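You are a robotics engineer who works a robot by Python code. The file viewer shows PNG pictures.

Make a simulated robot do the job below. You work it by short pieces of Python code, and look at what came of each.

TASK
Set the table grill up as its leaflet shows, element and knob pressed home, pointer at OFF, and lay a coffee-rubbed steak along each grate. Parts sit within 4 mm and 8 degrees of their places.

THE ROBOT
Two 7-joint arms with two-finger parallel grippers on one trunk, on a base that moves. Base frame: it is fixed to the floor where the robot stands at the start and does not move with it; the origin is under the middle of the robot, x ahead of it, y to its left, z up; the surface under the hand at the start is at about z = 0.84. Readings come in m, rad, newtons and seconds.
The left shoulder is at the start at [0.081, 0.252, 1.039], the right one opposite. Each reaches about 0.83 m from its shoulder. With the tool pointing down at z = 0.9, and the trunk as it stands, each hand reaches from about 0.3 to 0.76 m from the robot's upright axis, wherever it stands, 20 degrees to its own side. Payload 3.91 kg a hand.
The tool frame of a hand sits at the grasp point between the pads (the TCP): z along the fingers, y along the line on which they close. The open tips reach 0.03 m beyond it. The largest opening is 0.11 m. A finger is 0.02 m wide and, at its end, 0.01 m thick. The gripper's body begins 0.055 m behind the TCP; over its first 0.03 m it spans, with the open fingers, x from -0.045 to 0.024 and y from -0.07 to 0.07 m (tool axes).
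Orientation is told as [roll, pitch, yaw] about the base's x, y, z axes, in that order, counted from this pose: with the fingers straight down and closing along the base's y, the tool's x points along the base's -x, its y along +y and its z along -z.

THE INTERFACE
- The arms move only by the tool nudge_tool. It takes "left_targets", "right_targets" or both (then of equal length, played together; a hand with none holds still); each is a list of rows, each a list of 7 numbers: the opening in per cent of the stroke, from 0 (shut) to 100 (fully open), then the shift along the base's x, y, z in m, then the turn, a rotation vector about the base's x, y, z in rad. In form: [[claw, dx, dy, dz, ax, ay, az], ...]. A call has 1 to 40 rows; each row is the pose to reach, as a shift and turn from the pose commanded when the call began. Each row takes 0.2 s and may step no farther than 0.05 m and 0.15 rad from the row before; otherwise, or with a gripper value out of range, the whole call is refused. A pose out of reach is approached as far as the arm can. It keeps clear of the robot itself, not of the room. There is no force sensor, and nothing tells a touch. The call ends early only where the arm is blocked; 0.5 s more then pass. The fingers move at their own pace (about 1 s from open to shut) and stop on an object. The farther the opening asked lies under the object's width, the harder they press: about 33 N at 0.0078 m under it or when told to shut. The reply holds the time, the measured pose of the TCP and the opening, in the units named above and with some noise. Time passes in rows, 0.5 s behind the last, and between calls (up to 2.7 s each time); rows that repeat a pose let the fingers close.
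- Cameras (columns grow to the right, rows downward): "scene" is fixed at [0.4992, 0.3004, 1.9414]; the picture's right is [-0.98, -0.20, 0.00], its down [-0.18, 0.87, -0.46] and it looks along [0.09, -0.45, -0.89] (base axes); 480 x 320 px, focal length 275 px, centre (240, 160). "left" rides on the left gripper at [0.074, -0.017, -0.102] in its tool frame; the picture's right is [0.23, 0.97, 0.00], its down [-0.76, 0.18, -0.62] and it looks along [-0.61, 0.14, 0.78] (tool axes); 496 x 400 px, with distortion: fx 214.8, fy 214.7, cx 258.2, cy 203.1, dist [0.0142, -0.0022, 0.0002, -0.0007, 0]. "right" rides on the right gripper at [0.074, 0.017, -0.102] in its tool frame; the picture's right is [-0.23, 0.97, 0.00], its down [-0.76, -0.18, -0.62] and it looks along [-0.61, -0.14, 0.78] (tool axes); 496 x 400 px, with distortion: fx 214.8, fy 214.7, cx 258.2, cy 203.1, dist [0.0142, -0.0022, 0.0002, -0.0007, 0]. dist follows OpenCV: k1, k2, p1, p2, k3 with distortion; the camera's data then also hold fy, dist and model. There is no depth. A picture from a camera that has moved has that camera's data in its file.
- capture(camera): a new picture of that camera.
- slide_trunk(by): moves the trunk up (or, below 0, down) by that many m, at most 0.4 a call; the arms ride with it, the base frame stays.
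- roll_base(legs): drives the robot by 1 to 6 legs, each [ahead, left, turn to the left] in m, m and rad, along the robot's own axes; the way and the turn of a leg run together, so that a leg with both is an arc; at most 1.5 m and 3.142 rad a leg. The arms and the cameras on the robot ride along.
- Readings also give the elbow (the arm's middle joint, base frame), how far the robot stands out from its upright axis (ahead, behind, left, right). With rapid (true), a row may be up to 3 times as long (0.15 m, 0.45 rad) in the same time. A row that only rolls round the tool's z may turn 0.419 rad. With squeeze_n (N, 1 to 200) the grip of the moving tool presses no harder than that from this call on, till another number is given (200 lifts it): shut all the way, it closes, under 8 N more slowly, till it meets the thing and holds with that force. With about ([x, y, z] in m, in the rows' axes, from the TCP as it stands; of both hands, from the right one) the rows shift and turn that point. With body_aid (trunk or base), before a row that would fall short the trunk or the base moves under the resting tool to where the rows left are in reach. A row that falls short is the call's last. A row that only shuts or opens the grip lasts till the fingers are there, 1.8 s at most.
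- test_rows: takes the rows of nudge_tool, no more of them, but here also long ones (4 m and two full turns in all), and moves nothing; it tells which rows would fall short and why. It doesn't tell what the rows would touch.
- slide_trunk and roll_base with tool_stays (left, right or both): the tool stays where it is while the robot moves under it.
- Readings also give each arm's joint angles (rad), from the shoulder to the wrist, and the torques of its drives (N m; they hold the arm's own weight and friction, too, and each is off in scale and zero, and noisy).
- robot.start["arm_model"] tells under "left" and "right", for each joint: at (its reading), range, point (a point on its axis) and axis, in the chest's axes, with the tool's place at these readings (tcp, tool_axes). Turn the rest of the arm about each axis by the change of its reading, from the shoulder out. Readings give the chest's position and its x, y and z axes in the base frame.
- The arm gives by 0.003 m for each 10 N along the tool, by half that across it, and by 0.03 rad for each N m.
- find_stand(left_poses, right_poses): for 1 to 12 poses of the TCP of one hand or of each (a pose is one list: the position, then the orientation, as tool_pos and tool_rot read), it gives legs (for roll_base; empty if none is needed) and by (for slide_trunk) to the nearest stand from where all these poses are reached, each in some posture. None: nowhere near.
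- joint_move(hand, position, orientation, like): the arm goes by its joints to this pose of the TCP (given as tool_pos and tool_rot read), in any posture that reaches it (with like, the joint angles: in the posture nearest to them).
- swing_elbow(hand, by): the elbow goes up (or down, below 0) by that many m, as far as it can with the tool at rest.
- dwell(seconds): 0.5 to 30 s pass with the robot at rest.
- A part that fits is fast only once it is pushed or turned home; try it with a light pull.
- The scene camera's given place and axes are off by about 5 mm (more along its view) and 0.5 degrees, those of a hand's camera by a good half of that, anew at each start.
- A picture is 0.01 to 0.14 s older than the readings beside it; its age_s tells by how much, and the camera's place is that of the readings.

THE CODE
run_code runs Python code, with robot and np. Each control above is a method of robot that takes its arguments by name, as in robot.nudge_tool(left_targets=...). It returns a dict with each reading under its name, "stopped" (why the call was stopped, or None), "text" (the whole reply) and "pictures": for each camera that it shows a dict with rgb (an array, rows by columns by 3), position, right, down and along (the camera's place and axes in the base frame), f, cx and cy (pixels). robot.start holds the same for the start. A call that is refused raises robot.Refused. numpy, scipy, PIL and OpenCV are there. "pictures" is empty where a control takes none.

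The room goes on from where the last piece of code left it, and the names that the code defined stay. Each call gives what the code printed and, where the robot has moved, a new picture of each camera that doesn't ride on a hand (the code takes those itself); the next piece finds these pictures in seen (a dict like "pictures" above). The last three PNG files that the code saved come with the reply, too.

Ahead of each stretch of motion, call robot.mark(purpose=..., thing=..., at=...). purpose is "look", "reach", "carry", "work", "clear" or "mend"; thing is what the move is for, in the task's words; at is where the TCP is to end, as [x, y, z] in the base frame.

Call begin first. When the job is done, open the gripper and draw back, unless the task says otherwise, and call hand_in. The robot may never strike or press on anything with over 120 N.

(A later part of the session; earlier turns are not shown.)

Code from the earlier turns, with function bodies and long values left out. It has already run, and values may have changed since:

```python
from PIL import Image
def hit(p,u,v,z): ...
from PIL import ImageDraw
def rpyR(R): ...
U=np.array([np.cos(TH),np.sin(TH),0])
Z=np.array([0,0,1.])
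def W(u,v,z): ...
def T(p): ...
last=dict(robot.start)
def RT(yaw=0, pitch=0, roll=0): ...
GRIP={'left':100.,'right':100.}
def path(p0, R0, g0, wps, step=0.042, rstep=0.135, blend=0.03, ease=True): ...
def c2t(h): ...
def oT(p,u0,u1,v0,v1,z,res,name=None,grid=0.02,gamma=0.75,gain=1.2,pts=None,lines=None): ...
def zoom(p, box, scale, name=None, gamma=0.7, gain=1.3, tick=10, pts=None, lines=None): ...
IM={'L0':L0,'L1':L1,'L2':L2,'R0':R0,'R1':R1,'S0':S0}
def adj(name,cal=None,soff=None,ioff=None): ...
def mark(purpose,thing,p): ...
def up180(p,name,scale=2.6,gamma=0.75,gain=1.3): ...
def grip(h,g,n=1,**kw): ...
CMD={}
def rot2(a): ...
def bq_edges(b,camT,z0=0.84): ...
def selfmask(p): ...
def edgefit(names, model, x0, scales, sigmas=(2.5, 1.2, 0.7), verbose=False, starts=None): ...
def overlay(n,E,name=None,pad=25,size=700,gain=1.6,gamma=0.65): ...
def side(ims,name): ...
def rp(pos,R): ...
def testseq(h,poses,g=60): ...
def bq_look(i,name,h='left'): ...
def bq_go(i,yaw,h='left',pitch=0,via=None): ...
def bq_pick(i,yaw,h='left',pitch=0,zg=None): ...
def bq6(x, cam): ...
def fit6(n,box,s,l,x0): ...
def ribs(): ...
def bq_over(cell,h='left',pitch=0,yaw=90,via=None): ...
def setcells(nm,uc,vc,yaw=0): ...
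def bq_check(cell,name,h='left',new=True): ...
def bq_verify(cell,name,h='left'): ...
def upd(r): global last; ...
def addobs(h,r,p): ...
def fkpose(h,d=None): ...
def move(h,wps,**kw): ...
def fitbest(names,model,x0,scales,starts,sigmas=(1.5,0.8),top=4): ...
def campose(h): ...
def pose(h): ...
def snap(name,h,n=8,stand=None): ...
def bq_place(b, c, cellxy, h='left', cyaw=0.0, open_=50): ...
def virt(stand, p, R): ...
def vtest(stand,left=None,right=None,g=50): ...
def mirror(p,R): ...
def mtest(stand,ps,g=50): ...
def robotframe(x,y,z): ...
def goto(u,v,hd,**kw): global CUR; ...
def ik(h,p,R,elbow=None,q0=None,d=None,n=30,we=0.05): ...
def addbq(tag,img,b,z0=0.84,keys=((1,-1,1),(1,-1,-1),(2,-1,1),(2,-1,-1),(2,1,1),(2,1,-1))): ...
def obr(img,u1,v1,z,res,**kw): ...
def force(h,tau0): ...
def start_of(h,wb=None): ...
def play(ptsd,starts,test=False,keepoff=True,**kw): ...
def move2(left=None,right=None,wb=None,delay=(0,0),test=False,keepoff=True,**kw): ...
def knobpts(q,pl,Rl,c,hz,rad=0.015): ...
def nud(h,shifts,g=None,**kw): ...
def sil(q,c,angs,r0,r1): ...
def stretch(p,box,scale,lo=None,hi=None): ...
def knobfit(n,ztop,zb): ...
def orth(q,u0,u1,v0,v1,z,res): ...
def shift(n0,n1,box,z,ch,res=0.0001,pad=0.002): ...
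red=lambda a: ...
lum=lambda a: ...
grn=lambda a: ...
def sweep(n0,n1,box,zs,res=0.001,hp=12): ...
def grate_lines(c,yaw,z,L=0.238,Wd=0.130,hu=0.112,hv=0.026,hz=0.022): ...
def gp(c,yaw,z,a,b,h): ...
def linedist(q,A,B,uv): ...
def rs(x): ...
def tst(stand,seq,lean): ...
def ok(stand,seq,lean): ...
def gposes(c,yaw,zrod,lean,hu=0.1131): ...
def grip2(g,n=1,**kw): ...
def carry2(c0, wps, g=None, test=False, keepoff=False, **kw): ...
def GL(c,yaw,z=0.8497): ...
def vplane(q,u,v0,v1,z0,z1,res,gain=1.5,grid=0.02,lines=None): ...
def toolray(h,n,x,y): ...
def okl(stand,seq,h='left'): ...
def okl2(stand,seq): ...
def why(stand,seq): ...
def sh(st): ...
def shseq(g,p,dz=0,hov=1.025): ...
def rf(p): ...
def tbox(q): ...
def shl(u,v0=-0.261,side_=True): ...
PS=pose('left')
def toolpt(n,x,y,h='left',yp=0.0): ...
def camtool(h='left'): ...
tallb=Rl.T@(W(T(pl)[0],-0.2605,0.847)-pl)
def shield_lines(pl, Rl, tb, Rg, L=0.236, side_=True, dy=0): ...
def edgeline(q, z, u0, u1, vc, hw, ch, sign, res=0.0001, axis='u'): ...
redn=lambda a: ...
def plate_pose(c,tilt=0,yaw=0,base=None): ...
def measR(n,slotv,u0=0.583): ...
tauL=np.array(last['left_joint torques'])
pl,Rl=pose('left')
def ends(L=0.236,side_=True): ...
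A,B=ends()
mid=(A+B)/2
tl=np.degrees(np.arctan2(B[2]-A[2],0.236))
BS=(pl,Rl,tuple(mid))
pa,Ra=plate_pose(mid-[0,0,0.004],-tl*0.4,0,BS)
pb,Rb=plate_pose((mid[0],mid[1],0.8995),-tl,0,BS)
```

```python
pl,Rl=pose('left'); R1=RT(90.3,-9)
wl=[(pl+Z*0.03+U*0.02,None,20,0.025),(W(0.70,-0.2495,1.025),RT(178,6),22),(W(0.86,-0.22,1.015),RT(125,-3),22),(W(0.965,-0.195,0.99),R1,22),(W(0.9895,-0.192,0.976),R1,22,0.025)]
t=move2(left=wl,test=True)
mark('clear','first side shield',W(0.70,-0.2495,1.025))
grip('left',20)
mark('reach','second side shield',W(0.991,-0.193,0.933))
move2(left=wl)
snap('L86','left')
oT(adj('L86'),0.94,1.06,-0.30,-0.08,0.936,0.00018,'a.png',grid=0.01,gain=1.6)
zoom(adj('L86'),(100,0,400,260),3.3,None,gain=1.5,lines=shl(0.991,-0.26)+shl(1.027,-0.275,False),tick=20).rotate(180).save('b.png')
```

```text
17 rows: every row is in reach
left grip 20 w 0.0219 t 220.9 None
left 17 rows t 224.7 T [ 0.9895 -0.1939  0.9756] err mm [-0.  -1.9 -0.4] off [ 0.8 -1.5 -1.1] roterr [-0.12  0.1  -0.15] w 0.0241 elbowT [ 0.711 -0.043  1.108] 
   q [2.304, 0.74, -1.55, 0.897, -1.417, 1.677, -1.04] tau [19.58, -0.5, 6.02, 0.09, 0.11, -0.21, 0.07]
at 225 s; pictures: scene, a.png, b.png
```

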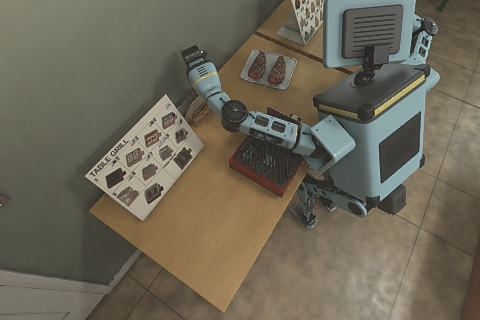

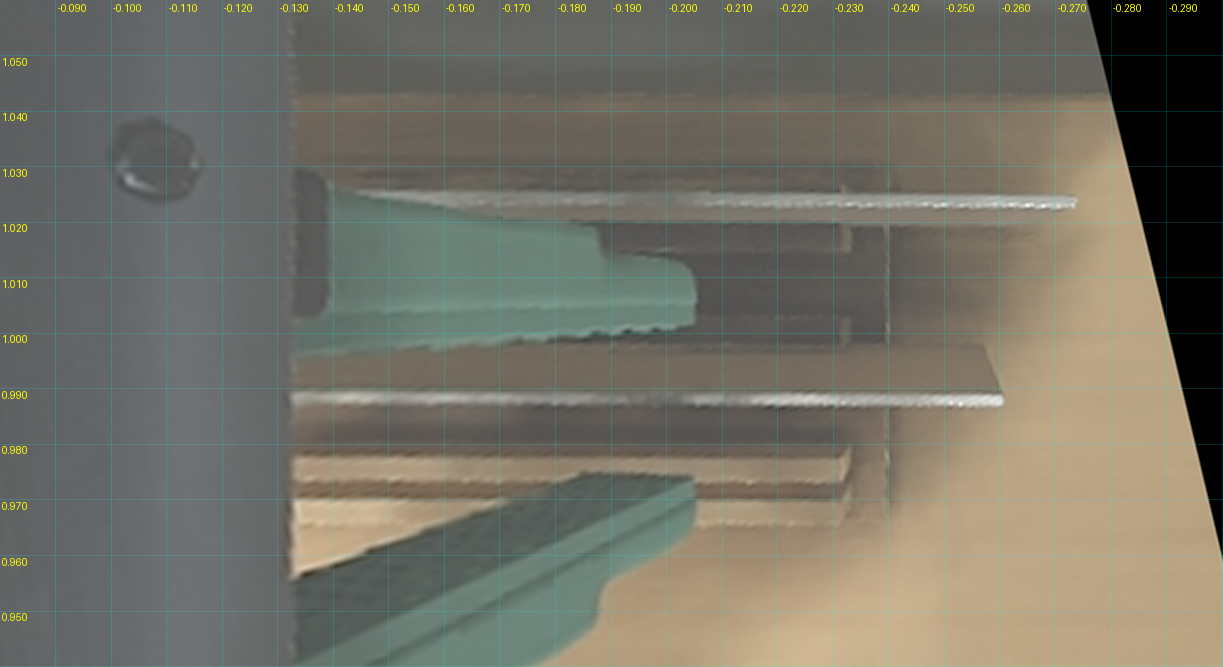

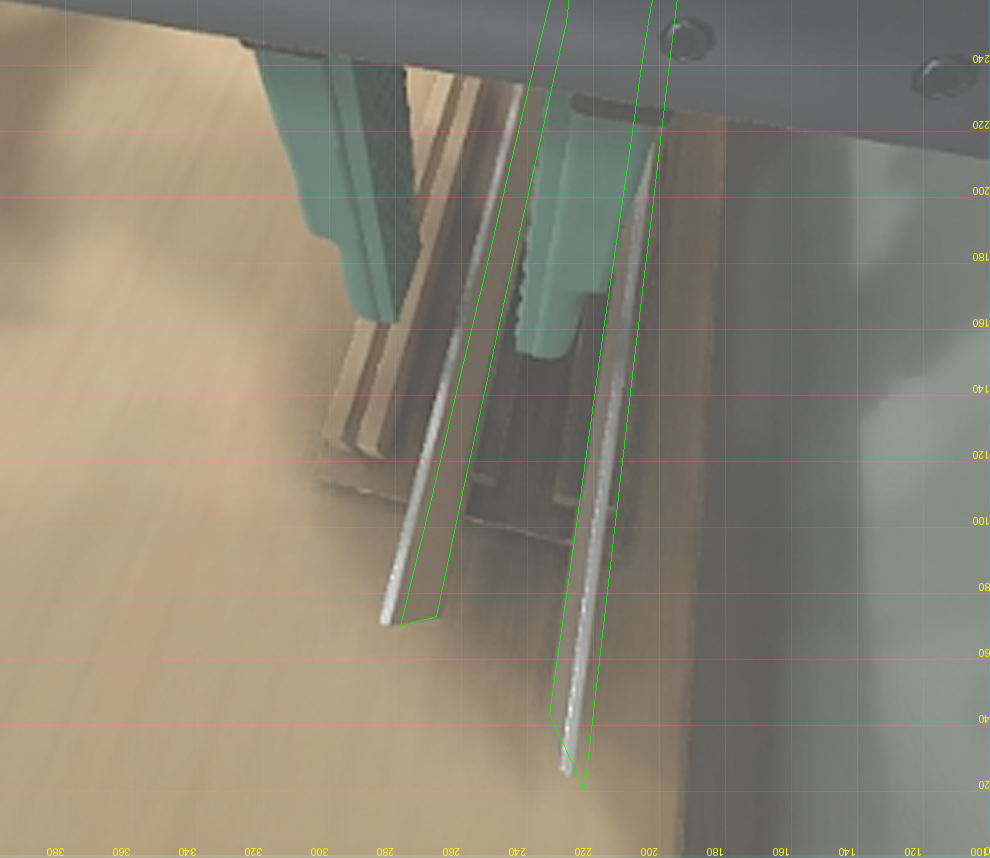

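```python
R1=RT(90.2,-9); pg=W(0.9893,-0.1945,0.933)
move2(left=[(pg,R1,16,0.02)],wb=0.7)
tauL=np.array(last['left_joint torques'])
grip('left',0); print(force('left',tauL))
snap('L87','left'); PS=pose('left'); pl,Rl=PS; print(T(pl))
oT(adj('L87'),0.96,1.04,-0.29,-0.17,0.936,0.00012,'a.png',grid=0.005,gain=1.6)
tallb=Rl.T@(W(T(pl)[0],-0.2605,0.847)-pl); print(tallb)
R2=RT(180.1,-9+1.5)
hov=W(0.6695,0.0335,0.918)-R2@tallb; print(T(hov))
wl=[(pl+Z*0.032,None,0,0.016),(W(0.95,-0.197,1.01),RT(95,-9),0),(W(0.84,-0.17,1.04),RT(125,-9),0),(W(0.76,-0.04,1.04),RT(170,-9),0),(W(0.70,0.0335,1.035),R2,0),(hov+Z*0.012+U*0.02,R2,0),(hov,R2,0,0.015)]
move2(left=wl,wb=0.5,test=True)
p0,R0_=pose('left')
for p,R,g in path(p0,R0_,0,wl):
    Ls=np.array(shield_lines(p,R,tallb,PS[1])[0]); print(np.round(T(p),3),'tall',np.round(Ls[0],3),'low',np.round(Ls[4],3))
```

```text
left 3 rows t 225.7 T [ 0.9885 -0.1937  0.933 ] err mm [-0.8  0.8 -0. ] off [ 0.1 -0.3 -1. ] roterr [ 0.11 -0.18  0.08] w 0.0171 elbowT [ 0.712 -0.035  1.089] 
   q [2.231, 0.77, -1.553, 0.956, -1.431, 1.599, -1.023] tau [18.88, -0.43, 6.68, -0.65, 0.21, -0.18, -0.03]
left grip 0 w 0.0022 t 226.3 None
(array([-5.2,  0.6,  0.3]), array([-0.04, -0.7 ,  0.19]))
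[ 0.98943628 -0.1937424   0.93294349]
[0.05267944 0.00061622 0.09522267]
[0.60484121 0.03400337 1.00553198]
20 rows: every row is in reach
[ 0.989 -0.194  0.943] tall [ 0.989 -0.26   0.857] low [ 0.989 -0.025  0.857]
[ 0.989 -0.194  0.959] tall [ 0.989 -0.26   0.873] low [ 0.989 -0.025  0.873]
[ 0.973 -0.195  0.984] tall [ 0.975 -0.262  0.898] low [ 0.966 -0.026  0.898]
[ 0.946 -0.196  1.011] tall [ 0.952 -0.263  0.925] low [ 0.927 -0.028  0.925]
[ 0.918 -0.189  1.019] tall [ 0.933 -0.254  0.933] low [ 0.878 -0.025  0.932]
[ 0.89  -0.182  1.026] tall [ 0.914 -0.245  0.94 ] low [ 0.829 -0.025  0.94 ]
[ 0.863 -0.176  1.034] tall [ 0.894 -0.235  0.948] low [ 0.781 -0.028  0.948]
[ 0.838 -0.166  1.04 ] tall [ 0.877 -0.22   0.954] low [ 0.737 -0.03   0.954]
[ 0.824 -0.144  1.04 ] tall [ 0.87  -0.193  0.954] low [ 0.706 -0.023  0.954]
[ 0.811 -0.122  1.04 ] tall [ 0.863 -0.165  0.954] low [ 0.678 -0.018  0.954]
[ 0.797 -0.101  1.04 ] tall [ 0.854 -0.135  0.954] low [ 0.652 -0.014  0.954]
[ 0.784 -0.079  1.04 ] tall [ 0.845 -0.106  0.954] low [ 0.628 -0.012  0.954]
[ 0.77  -0.057  1.04 ] tall [ 0.835 -0.076  0.954] low [ 0.607 -0.011  0.954]
[ 0.754 -0.033  1.04 ] tall [ 0.82  -0.044  0.954] low [ 0.587 -0.007  0.954]
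[ 7.280e-01 -1.000e-03  1.037e+00] tall [ 0.794 -0.007  0.951] low [0.558 0.012 0.953]
[0.702 0.031 1.035] tall [0.767 0.03  0.948] low [0.531 0.031 0.953]
[0.663 0.034 1.026] tall [0.728 0.033 0.939] low [0.492 0.033 0.945]
[0.624 0.034 1.017] tall [0.689 0.033 0.93 ] low [0.453 0.033 0.935]
[0.612 0.034 1.01 ] tall [0.676 0.034 0.922] low [0.44  0.033 0.928]
[0.605 0.034 1.006] tall [0.67  0.033 0.918] low [0.434 0.033 0.924]
at 226 s; pictures: scene, a.png
```

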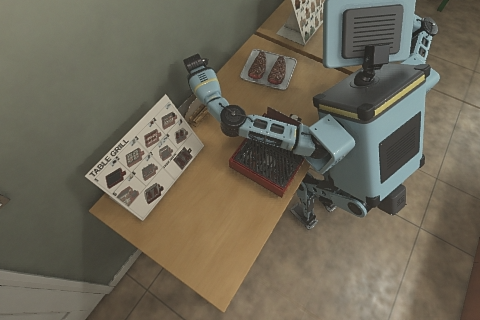

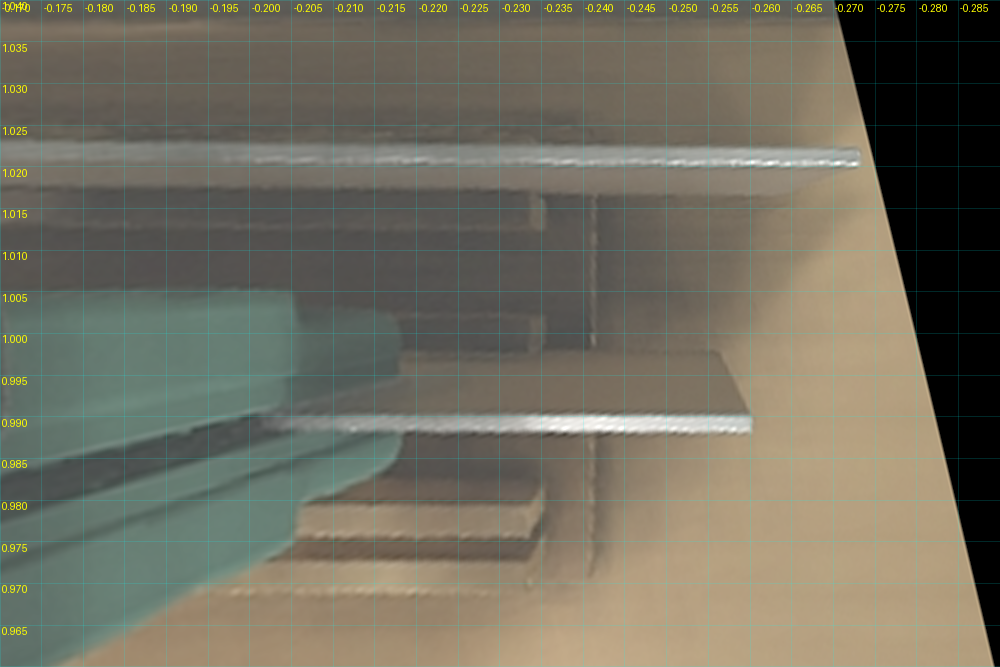

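```python
wl[0]=(pl+Z*0.032+U*0.0007,None,0,0.016)
mark('carry','second side shield',hov-Z*0.023)
move2(left=wl,wb=0.5)
snap('L88','left'); pl,Rl=pose('left'); print(ends(),np.degrees(rpyR(Rl)))
q=adj('L88'); print(T(q['position']))
oT(q,0.48,0.70,0.0,0.06,0.9125,0.00014,None,grid=0.005,gain=1.7).rotate(90,expand=True).save('a.png')
up180(IM['L88'],'b.png')
```

```text
left 20 rows t 230.8 T [0.6058 0.0327 1.007 ] err mm [ 0.9 -1.3  1.5] off [ 1.8 -1.3  0.5] roterr [-0.02 -0.2   0.03] w 0.002 elbowT [0.33  0.181 1.094] 
   q [2.033, 2.204, -0.958, 2.396, -1.206, 1.761, 0.609] tau [-1.93, 1.42, 6.17, -3.31, -0.01, 0.02, -0.01]
(array([0.67072833, 0.03223131, 0.91968535]), array([0.43478038, 0.03170532, 0.92456365])) [1.75471493e-02 7.70152878e+00 1.58630439e+02]
[0.66636007 0.05022768 1.11896956]
at 231 s; pictures: scene, a.png, b.png
```

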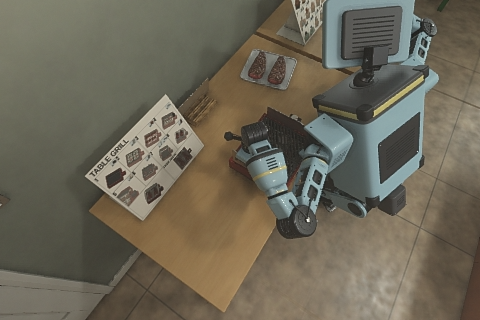

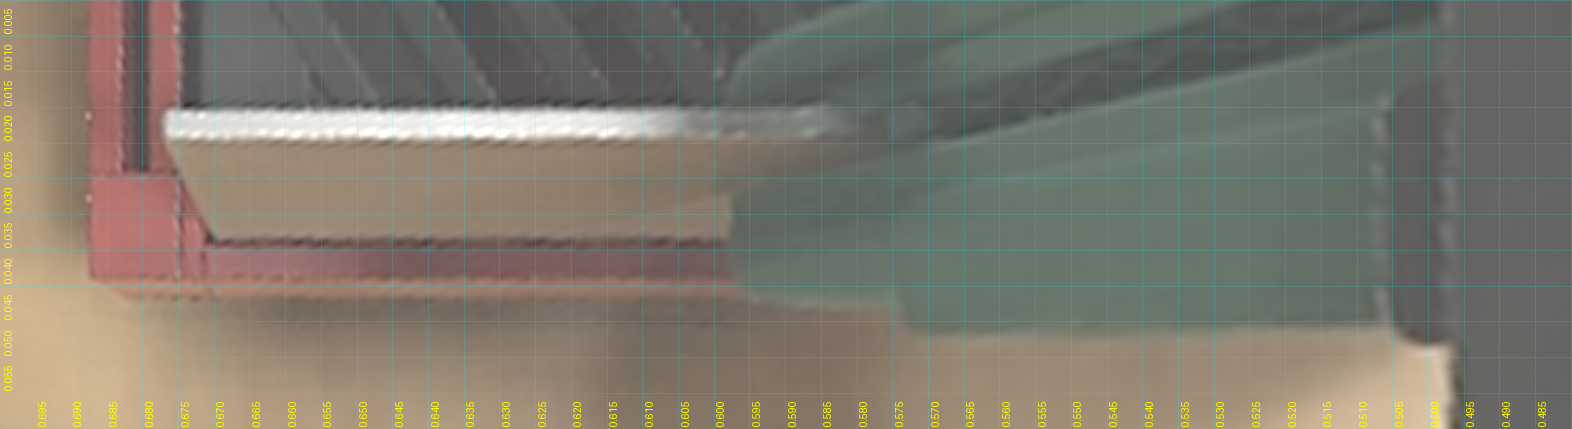

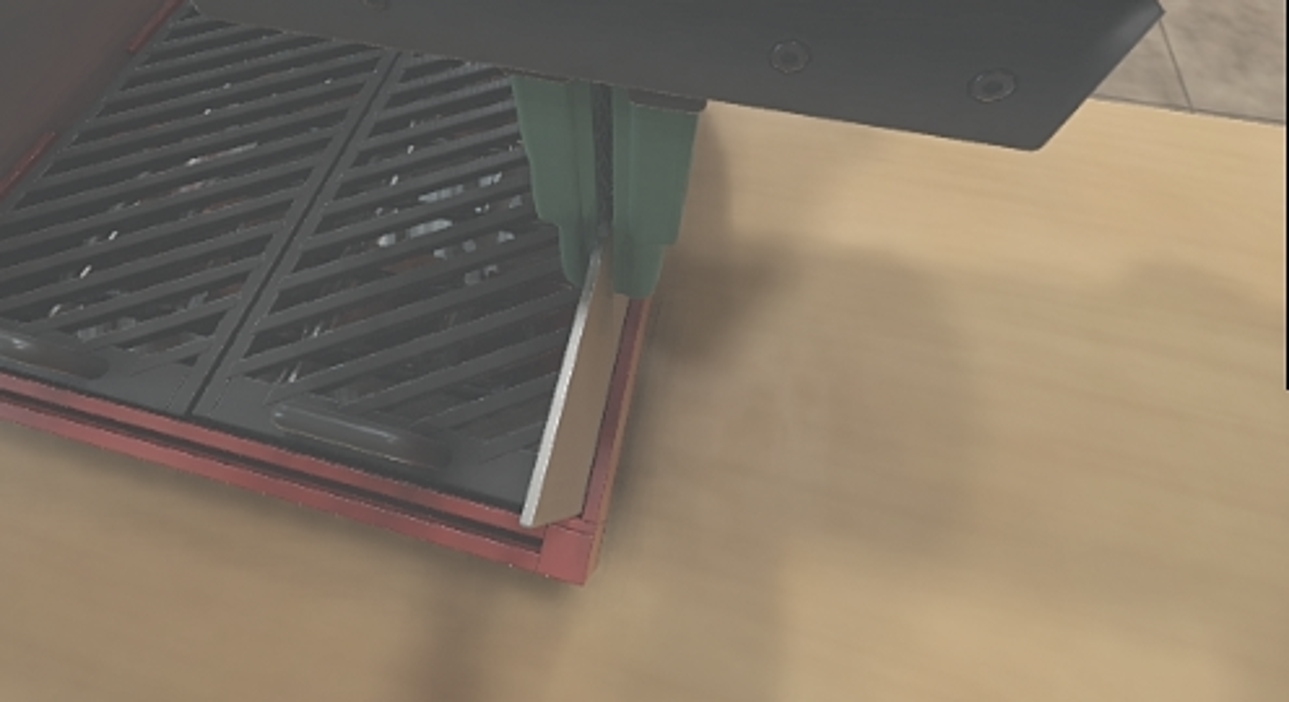

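```python
A,B=ends()
print('rim outer',edgeline(q,0.9125,0.602,0.668,0.0391,0.0012,lambda a:a[...,0],-1),'plate bottom',edgeline(q,A[2]+0.0007,0.602,0.668,0.0339,0.001,lambda a:a[...,0],1))
zt=A[2]+0.0895
print('plate top',edgeline(q,zt,0.636,0.668,0.0338,0.001,lum,1),edgeline(q,zt,0.636,0.668,0.0316,0.001,lum,-1))
print('back rim outer',edgeline(q,0.9125,-0.15,0.03,0.6873,0.0015,redn,1,axis='v'))
```

```text
rim outer (np.float64(0.03919), np.float64(0.2), np.float64(0.1)) plate bottom (np.float64(0.03398), np.float64(0.06), np.float64(0.05))
plate top (np.float64(0.03379), np.float64(0.07), np.float64(0.03)) (np.float64(0.03177), np.float64(0.23), np.float64(0.03))
back rim outer (np.float64(0.6877), np.float64(-0.07), np.float64(0.04))
at 231 s; pictures: none, as the robot has not moved
```

```python
tauL=np.array(last['left_joint torques']); z0=pose('left')[0][2]
nud('left',[(-0.0008,0,-0.003),(-0.0008,0,-0.007),(-0.0008,0,-0.0105),(-0.0008,0,-0.013)])
F=force('left',tauL); print(F,ends()); dz=pose('left')[0][2]-z0; print(dz)
snap('L89','left')
if dz<-0.0113:
    pl,Rl=pose('left'); A,B=ends(); mid=(A+B)/2; tl=np.degrees(np.arctan2(B[2]-A[2],0.236)); BS=(pl,Rl,tuple(mid))
    pa,Ra=plate_pose(mid-[0,0,0.004],-tl*0.4,0,BS); pb,Rb=plate_pose((mid[0],mid[1],0.8935),-tl,0,BS)
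    move2(left=[(pa,Ra,0,0.004),(pb,Rb,0,0.005)],wb=1.0,keepoff=False)
    print(force('left',tauL)); print(ends()); snap('L90','left')
    n='L90'
else: n='L89'
oT(adj(n),0.48,0.70,0.0,0.06,0.9125,0.00014,None,grid=0.005,gain=1.7).rotate(90,expand=True).save('a.png')
```

```text
left t 231.8 T [0.6027 0.0331 0.9947] cmd [0.6032 0.0341 0.9935] w 0.002 stopped None
(array([-3.7,  1.7, -2.7]), array([-0.1 , -0.79,  0.02])) (array([0.66765535, 0.03238377, 0.90736381]), array([0.43170727, 0.03205166, 0.91225249]))
-0.012320196616015577
left 5 rows t 233.2 T [0.6021 0.0332 0.982 ] err mm [1.1 0.1 2.5] off [ 0.6 -0.9  3.7] roterr [ 0.13 -0.03  0.02] w 0.002 elbowT [0.306 0.172 1.102] 
   q [1.99, 2.283, -1.037, 2.452, -1.265, 1.623, 0.572] tau [-4.73, 1.68, 4.08, -2.11, -0.05, 0.16, 0.06]
(array([  0.3,   0. , -11.1]), array([ 0.17, -0.1 ,  0.13]))
(array([0.66885057, 0.03271228, 0.89606688]), array([0.43285203, 0.03227962, 0.8959614 ]))
at 233 s; pictures: scene, a.png
```

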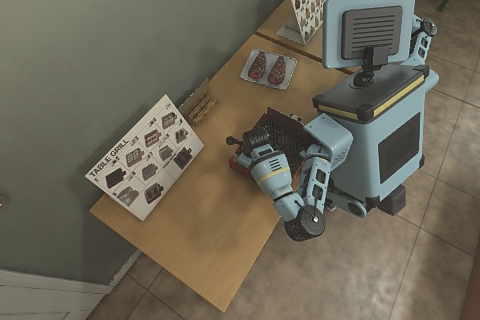

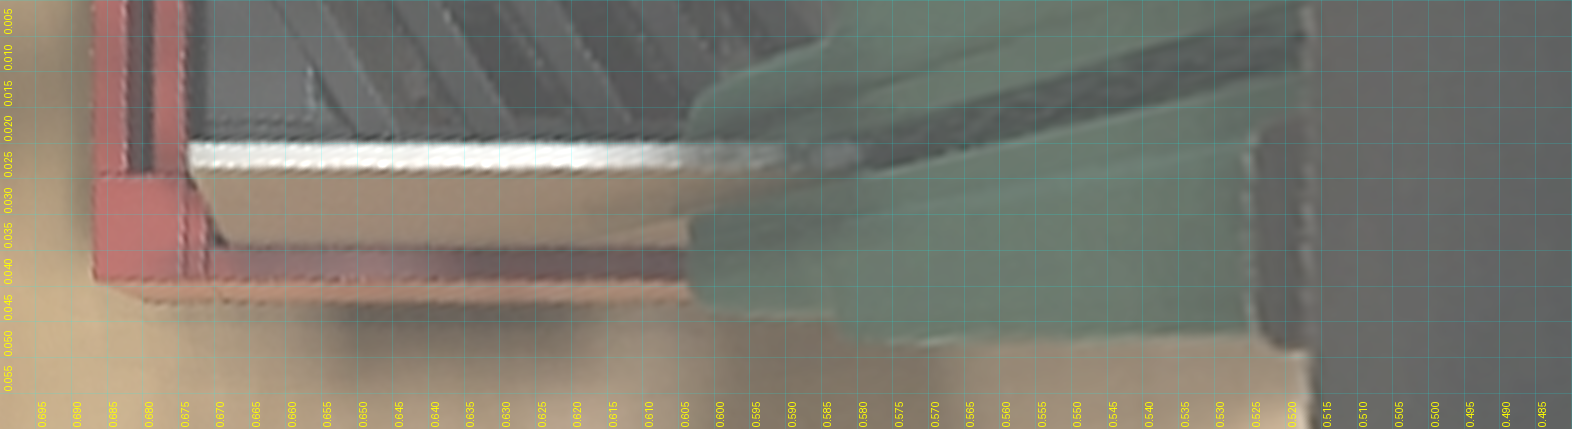

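```python
side([zoom(IM[n],(235,50,315,190),6,None,gain=1.4,tick=10).rotate(180) for n in ('L88','L89','L90')],'a.png')
pl,Rl=pose('left'); R1=RT(90.4,0)
wl=[(pl+Z*0.03+U*0.02,None,20,0.025),(W(0.70,0.033,1.025),RT(178,-8),22),(W(0.80,-0.06,1.025),RT(135,-4),22),(W(0.93,-0.135,1.0),RT(98,0),22),(W(1.0,-0.141,0.985),R1,22),(W(1.023,-0.141,0.976),R1,22,0.02)]
t=move2(left=wl,test=True)
print(testseq('left',[(W(0.70,0.033,1.025),RT(178,-8)),(W(0.93,-0.135,1.0),RT(98,0)),(W(1.027,-0.141,0.976),R1),(W(1.03,-0.141,0.93),R1),(W(1.033,-0.141,0.97),R1)]))
```

```text
18 rows: every row is in reach
every row is in reach
at 233 s; pictures: scene, a.png
```

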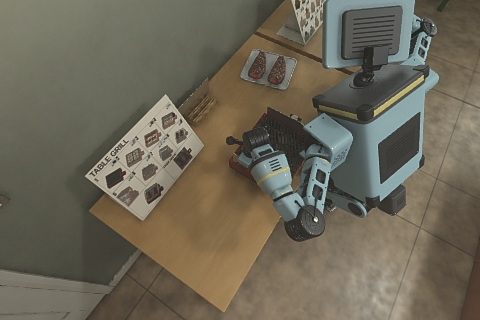

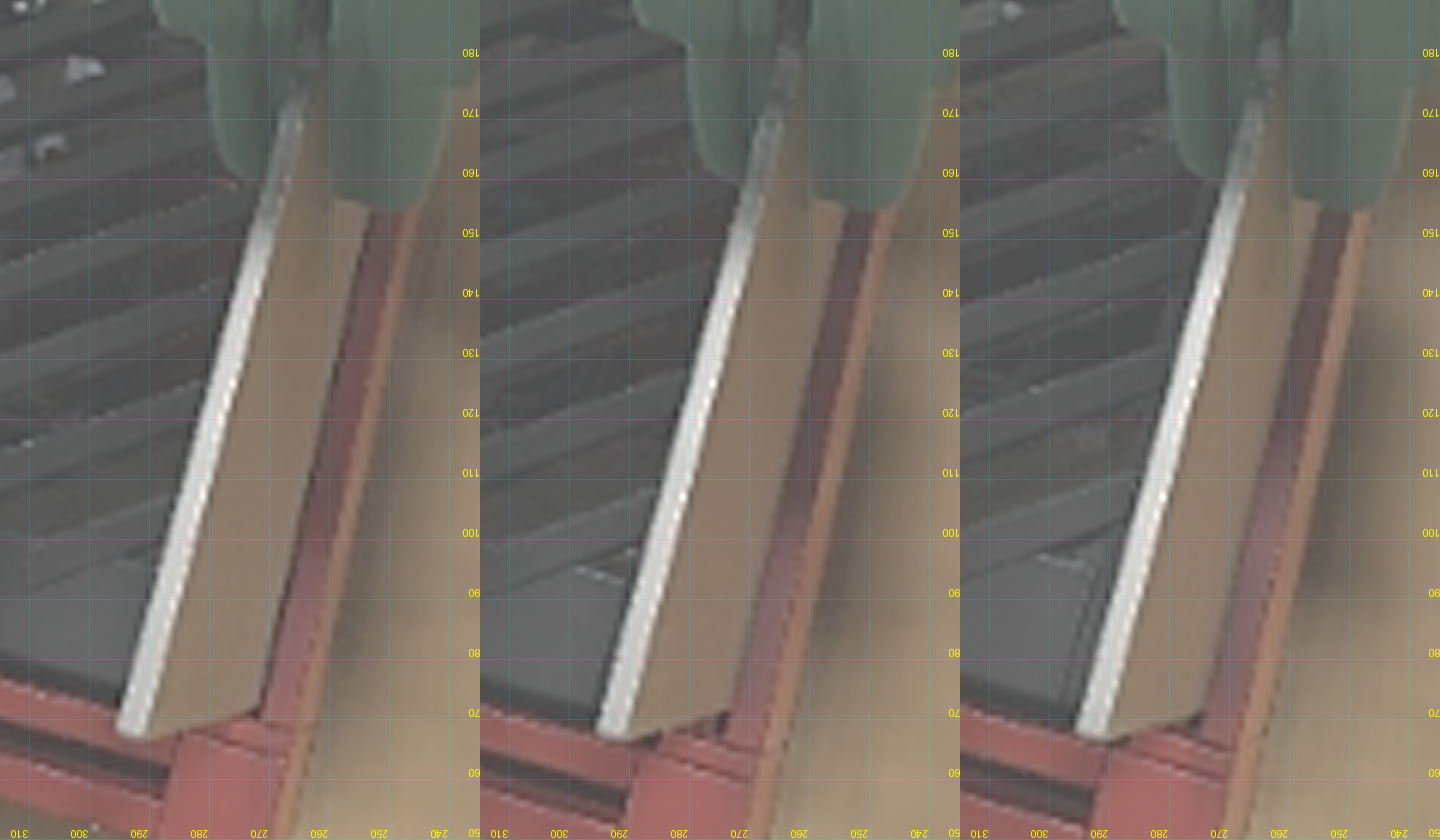

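```python
mark('clear','second side shield',W(0.70,0.033,1.025))
r=upd(robot.nudge_tool(left_targets=[[20,0,0,0.002,0,0,0],[20,0,0,0.002,0,0,0]])); GRIP['left']=20; CMD['left']=(CMD['left'][0]+Z*0.002,CMD['left'][1]); print(r['left_gripper_width'])
mark('reach','back shield',W(1.026,-0.141,0.933))
wl[-1]=(W(1.022,-0.141,0.976),R1,22,0.02)
move2(left=wl)
snap('L91','left'); print(last['stands out'])
oT(adj('L91'),0.97,1.08,-0.30,-0.05,0.936,0.0002,'a.png',grid=0.01,gain=1.6)
up180(IM['L91'],'b.png')
```

```text
0.0218
left 18 rows t 237.7 T [ 1.0222 -0.1409  0.9759] err mm [ 0.2  0.1 -0.1] off [ 1.   0.2 -0.6] roterr [ 0.07  0.35 -0.15] w 0.024 elbowT [ 0.725 -0.101  1.098] 
   q [2.22, 0.564, -1.18, 0.482, -1.93, 1.838, -1.332] tau [20.75, 0.4, 3.63, 2.77, -0.01, -0.09, 0.07]
[0.731, 0.312, 0.516, 0.626]
at 238 s; pictures: scene, a.png, b.png
```

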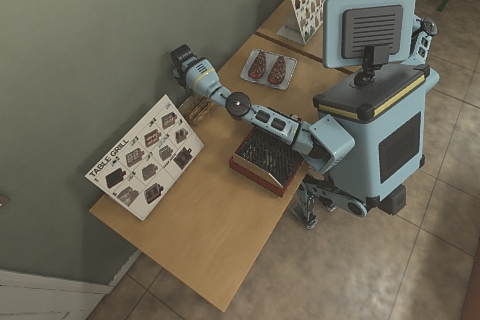

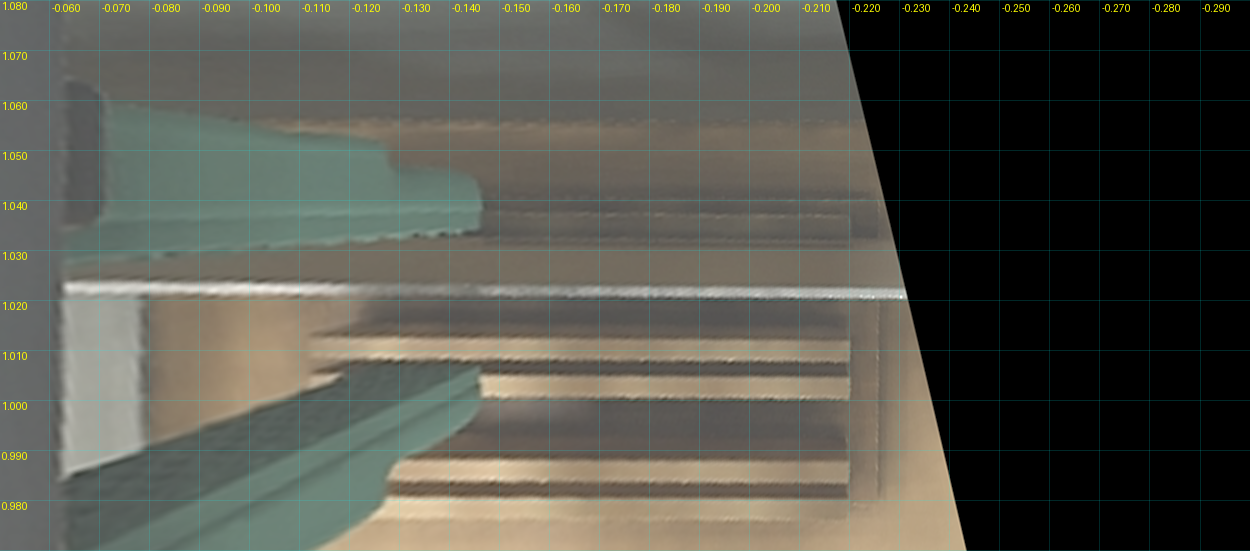

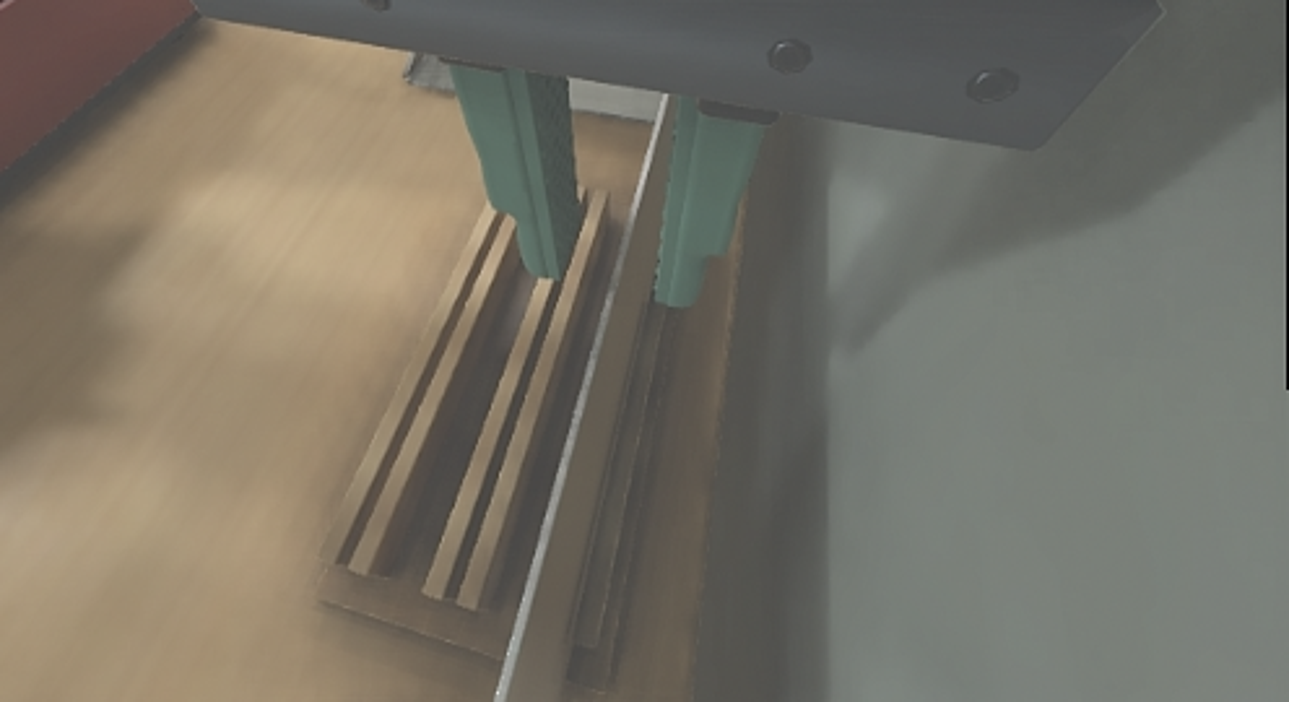

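```python
R1=RT(89.55,-12); pg=W(1.0228,-0.184,0.933)
mark('reach','back shield',pg)
move2(left=[(W(1.0222,-0.176,0.962),R1,20,0.025),(pg,R1,16,0.02)],wb=0.7)
tauL=np.array(last['left_joint torques'])
grip('left',0); print(force('left',tauL))
snap('L92','left'); PS=pose('left'); pl,Rl=PS; print(T(pl))
side([oT(adj('L92'),0.99,1.06,-0.30,-0.19,0.936,0.00016,None,grid=0.005,gain=1.6),oT(adj('L92'),0.99,1.06,-0.30,-0.19,0.847,0.00016,None,grid=0.005,gain=1.6)],'a.png')
oT(adj('L88'),0.66,0.70,-0.20,0.05,0.9125,0.00018,'b.png',grid=0.01,gain=1.6)
for n in ('L79','L78','L2','L3'): pass
zoom(adj('L79'),(10,170,130,270),8,None,gain=1.5,tick=10).save('c.png')
```

```text
left 4 rows t 239.1 T [ 1.0228 -0.1844  0.9336] err mm [ 0.  -0.4  0.6] off [ 1.  -0.3  0. ] roterr [ 0.1  -0.11  0.34] w 0.0172 elbowT [ 0.725 -0.084  1.062] 
   q [2.087, 0.602, -1.066, 0.6, -1.794, 1.735, -1.248] tau [20.84, 0.71, 4.61, 3.06, 0.24, -0.14, 0.07]
left grip 0 w 0.002 t 239.7 None
(array([-1.9,  0.2, -0.7]), array([-0.04, -0.22,  0.03]))
[ 1.02293516 -0.18456887  0.93358492]
at 240 s; pictures: scene, a.png, b.png, c.png
```

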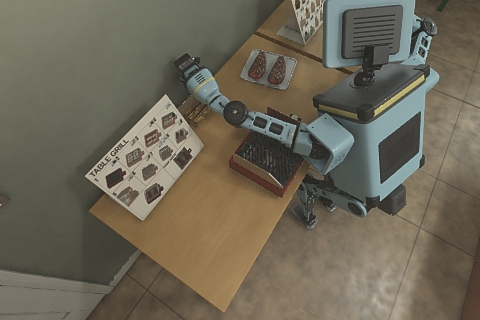

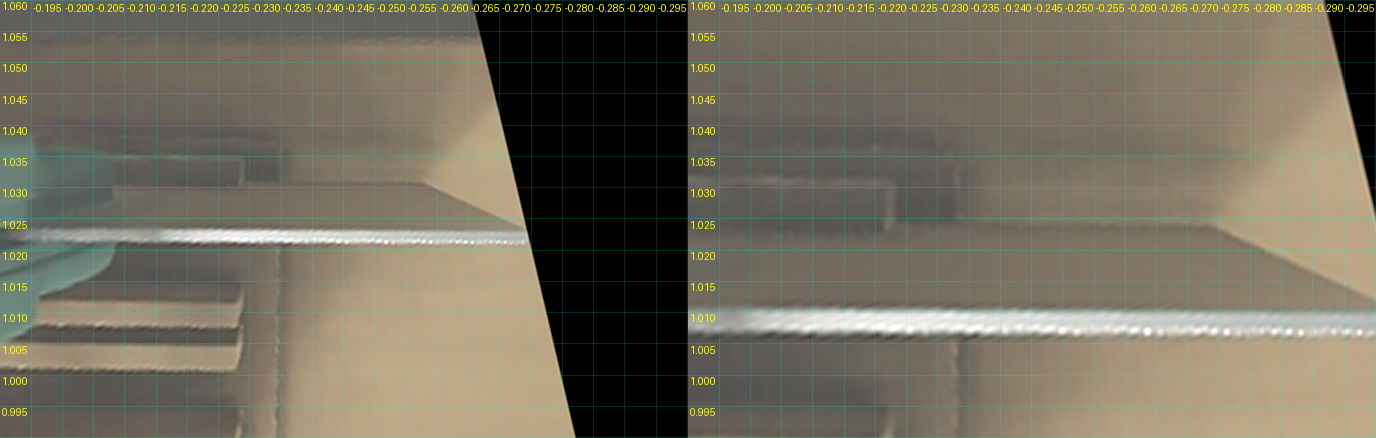

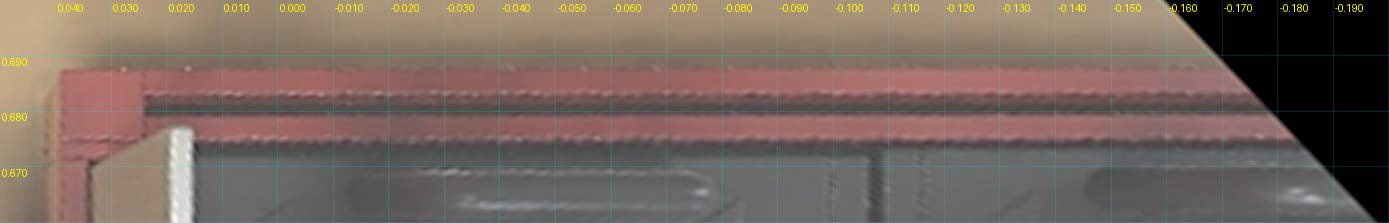

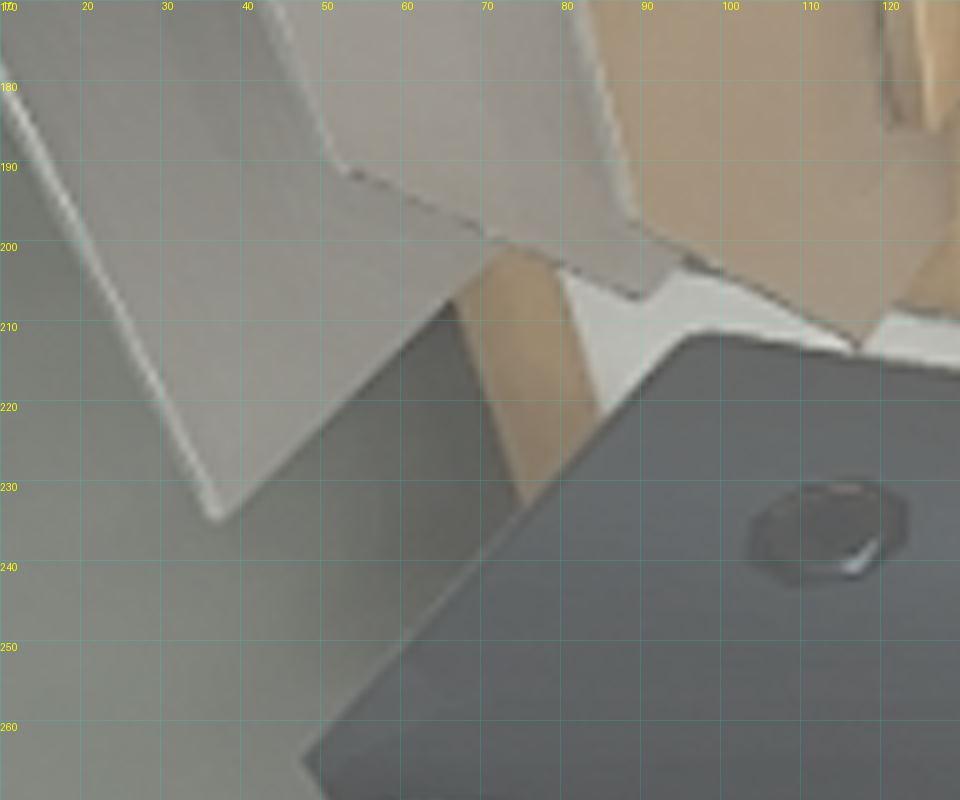

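```python
q=adj('L79')
for z in (0.935,0.936,0.937): print(np.round(T(hit(q,37,234.6,z)),4),'s1 low end',np.round(T(hit(q,117,213.5,z-0.05)),4),'s1 knee',np.round(T(hit(q,88.5,197.5,z)),4))
print('s1 tall bottom',T(hit(q,109,5,0.847)))
LB=0.262
tallb=Rl.T@(W(T(pl)[0]-0.0003,-0.2738,0.847)-pl); print(tallb)
R2=RT(90.05,-12+1.3)
hov=W(0.681,-0.2388,0.918)-R2@tallb; print(T(hov))
wl=[(pl+Z*0.032,None,0,0.016),(W(0.98,-0.184,0.995),None,0),(W(0.84,-0.17,1.025),R2,0),(hov+Z*0.016+U*0.04,R2,0),(hov+Z*0.007+U*0.008,R2,0,0.025),(hov,R2,0,0.012)]
move2(left=wl,wb=0.5,test=True)
p0,R0_=pose('left')
for p,R,g in path(p0,R0_,0,wl):
    Ls=np.array(shield_lines(p,R,tallb,PS[1],LB,False)[0]); print(np.round(T(p),3),'right',np.round(Ls[0],3),'left',np.round(Ls[3],3))
```

```text
[ 1.0271 -0.0088  0.935 ] s1 low end [ 0.9564 -0.0205  0.885 ] s1 knee [ 0.9536 -0.0921  0.935 ]
[ 1.026  -0.0102  0.936 ] s1 low end [ 0.9558 -0.0216  0.886 ] s1 knee [ 0.9529 -0.0931  0.936 ]
[ 1.0249 -0.0117  0.937 ] s1 low end [ 0.9552 -0.0227  0.887 ] s1 knee [ 0.9522 -0.0941  0.937 ]
s1 tall bottom [ 0.954698   -0.25996265  0.847     ]
[0.0693501  0.00040089 0.10319707]
[ 0.6813247  -0.15149514  1.00652676]
13 rows: every row is in reach
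[ 1.023 -0.185  0.944] right [ 1.023 -0.274  0.857] left [ 1.023 -0.012  0.857]
[ 1.023 -0.185  0.959] right [ 1.023 -0.274  0.872] left [ 1.023 -0.012  0.872]
[ 1.004 -0.184  0.979] right [ 1.004 -0.274  0.892] left [ 1.004 -0.012  0.892]
[ 0.969 -0.183  0.997] right [ 0.969 -0.272  0.911] left [ 0.969 -0.01   0.911]
[ 0.929 -0.179  1.006] right [ 0.929 -0.267  0.919] left [ 0.929 -0.006  0.921]
[ 0.89  -0.175  1.014] right [ 0.89  -0.263  0.926] left [ 0.89  -0.001  0.93 ]
[ 0.851 -0.171  1.023] right [ 0.851 -0.259  0.934] left [0.85  0.003 0.94 ]
[ 0.811 -0.165  1.024] right [ 0.811 -0.253  0.936] left [0.811 0.009 0.942]
[ 0.771 -0.159  1.024] right [ 0.771 -0.247  0.935] left [0.771 0.015 0.941]
[ 0.731 -0.153  1.023] right [ 0.731 -0.24   0.934] left [0.731 0.022 0.94 ]
[ 0.704 -0.151  1.018] right [ 0.704 -0.239  0.929] left [0.703 0.023 0.935]
[ 0.686 -0.151  1.011] right [ 0.686 -0.239  0.922] left [0.686 0.023 0.928]
[ 0.681 -0.151  1.007] right [ 0.681 -0.239  0.918] left [0.681 0.023 0.924]
at 240 s; pictures: scene
```

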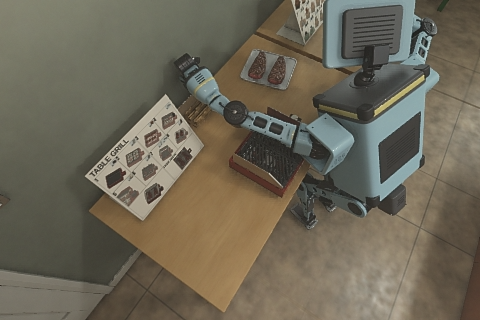

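```python
wl=[(pl+Z*0.04,None,0,0.018),(W(0.98,-0.19,1.0),None,0),(W(0.83,-0.188,1.022),R2,0),(hov+Z*0.016+U*0.045,R2,0),(hov+Z*0.007+U*0.009,R2,0,0.025),(hov,R2,0,0.012)]
mark('carry','back shield',hov-Z*0.023)
move2(left=wl,wb=0.5)
snap('L93','left'); pl,Rl=pose('left'); print(ends(LB,False),np.degrees(rpyR(Rl)))
q=adj('L93'); print(T(q['position']))
oT(q,0.655,0.705,-0.27,-0.10,0.9125,0.00012,'a.png',grid=0.005,gain=1.7)
up180(IM['L93'],'b.png')
```

```text
left 13 rows t 242.8 T [ 0.6796 -0.1504  1.0067] err mm [-1.8  1.1  0.2] off [-0.7  0.8 -0.1] roterr [-0.23 -0.14 -0.02] w 0.0019 elbowT [0.563 0.148 1.078] 
   q [2.009, 1.477, -0.974, 2.318, -1.182, 1.742, -0.309] tau [6.89, 2.31, 6.44, -2.25, 0.06, -0.25, 0.03]
(array([ 0.67943449, -0.23803397,  0.9185566 ]), array([0.67926165, 0.02392264, 0.92328892])) [-0.14378634 10.92640023 68.50799905]
[ 0.69664695 -0.20458673  1.12199564]
at 243 s; pictures: scene, a.png, b.png
```

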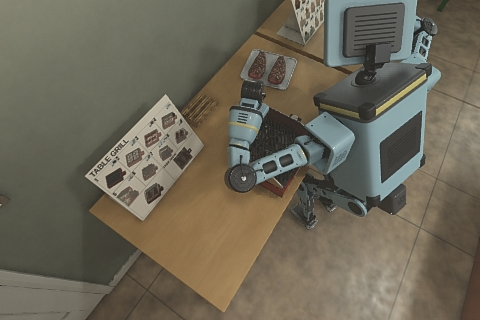

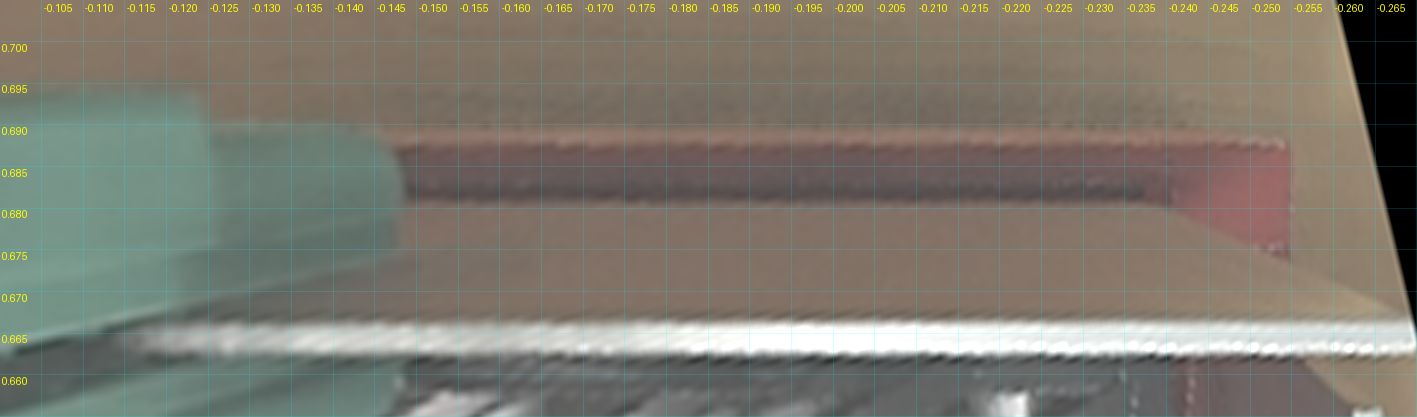

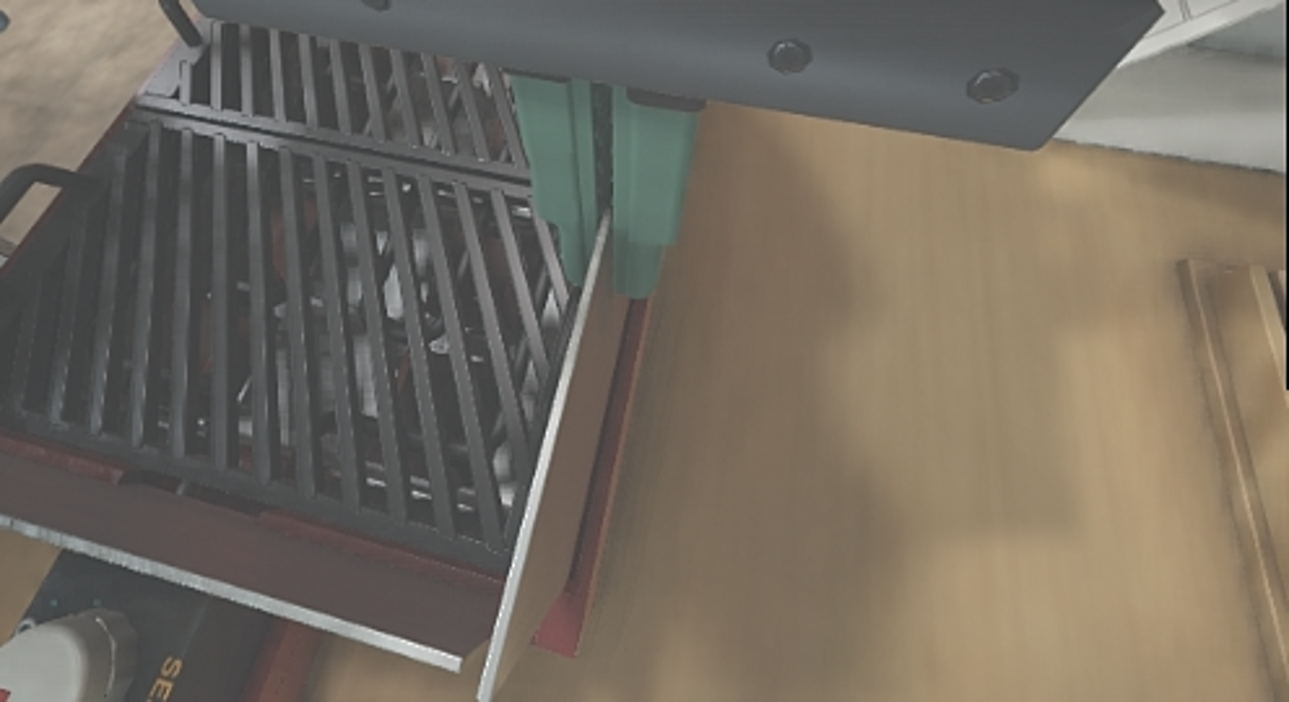

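```python
def measB(n):
    q=adj(n); A,B=ends(LB,False)
    print('rim outer',edgeline(q,0.9125,-0.232,-0.152,0.6875,0.0015,lum,-1,axis='v'),'plate bottom face',edgeline(q,A[2]+0.001,-0.230,-0.152,A[0]+0.0016,0.0013,lum,1,axis='v'))
    zt=A[2]+0.09
    print('plate top',edgeline(q,zt,-0.232,-0.185,A[0]+0.0007,0.001,lum,1,axis='v'),edgeline(q,zt,-0.232,-0.185,A[0]-0.0013,0.001,lum,-1,axis='v'),A)
    a=orth(q,0.670,0.695,-0.26,-0.225,0.9125,0.00004); a=(255*np.clip((a-20)/90,0,1)).astype(np.uint8); im=Image.fromarray(a); d=ImageDraw.Draw(im,'RGBA')
    for v in np.arange(-0.26,-0.225,0.005): c=(-0.225-v)/0.00004; d.line([(c,0),(c,625)],fill=(0,255,255,60)); d.text((c+2,2),'%.3f'%v,fill=(255,255,0))
    for u in np.arange(0.67,0.695,0.005): r=(0.695-u)/0.00004; d.line([(0,r),(875,r)],fill=(0,255,255,60)); d.text((2,r),'%.3f'%u,fill=(255,255,0))
    im.save('a.png')
measB('L93')
```

```text
rim outer (np.float64(0.68777), np.float64(0.02), np.float64(0.07)) plate bottom face (np.float64(0.68133), np.float64(0.09), np.float64(0.05))
plate top (np.float64(0.68019), np.float64(-0.18), np.float64(0.03)) (np.float64(0.67823), np.float64(0.0), np.float64(0.0)) [ 0.67943449 -0.23803397  0.9185566 ]
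at 243 s; pictures: a.png
```

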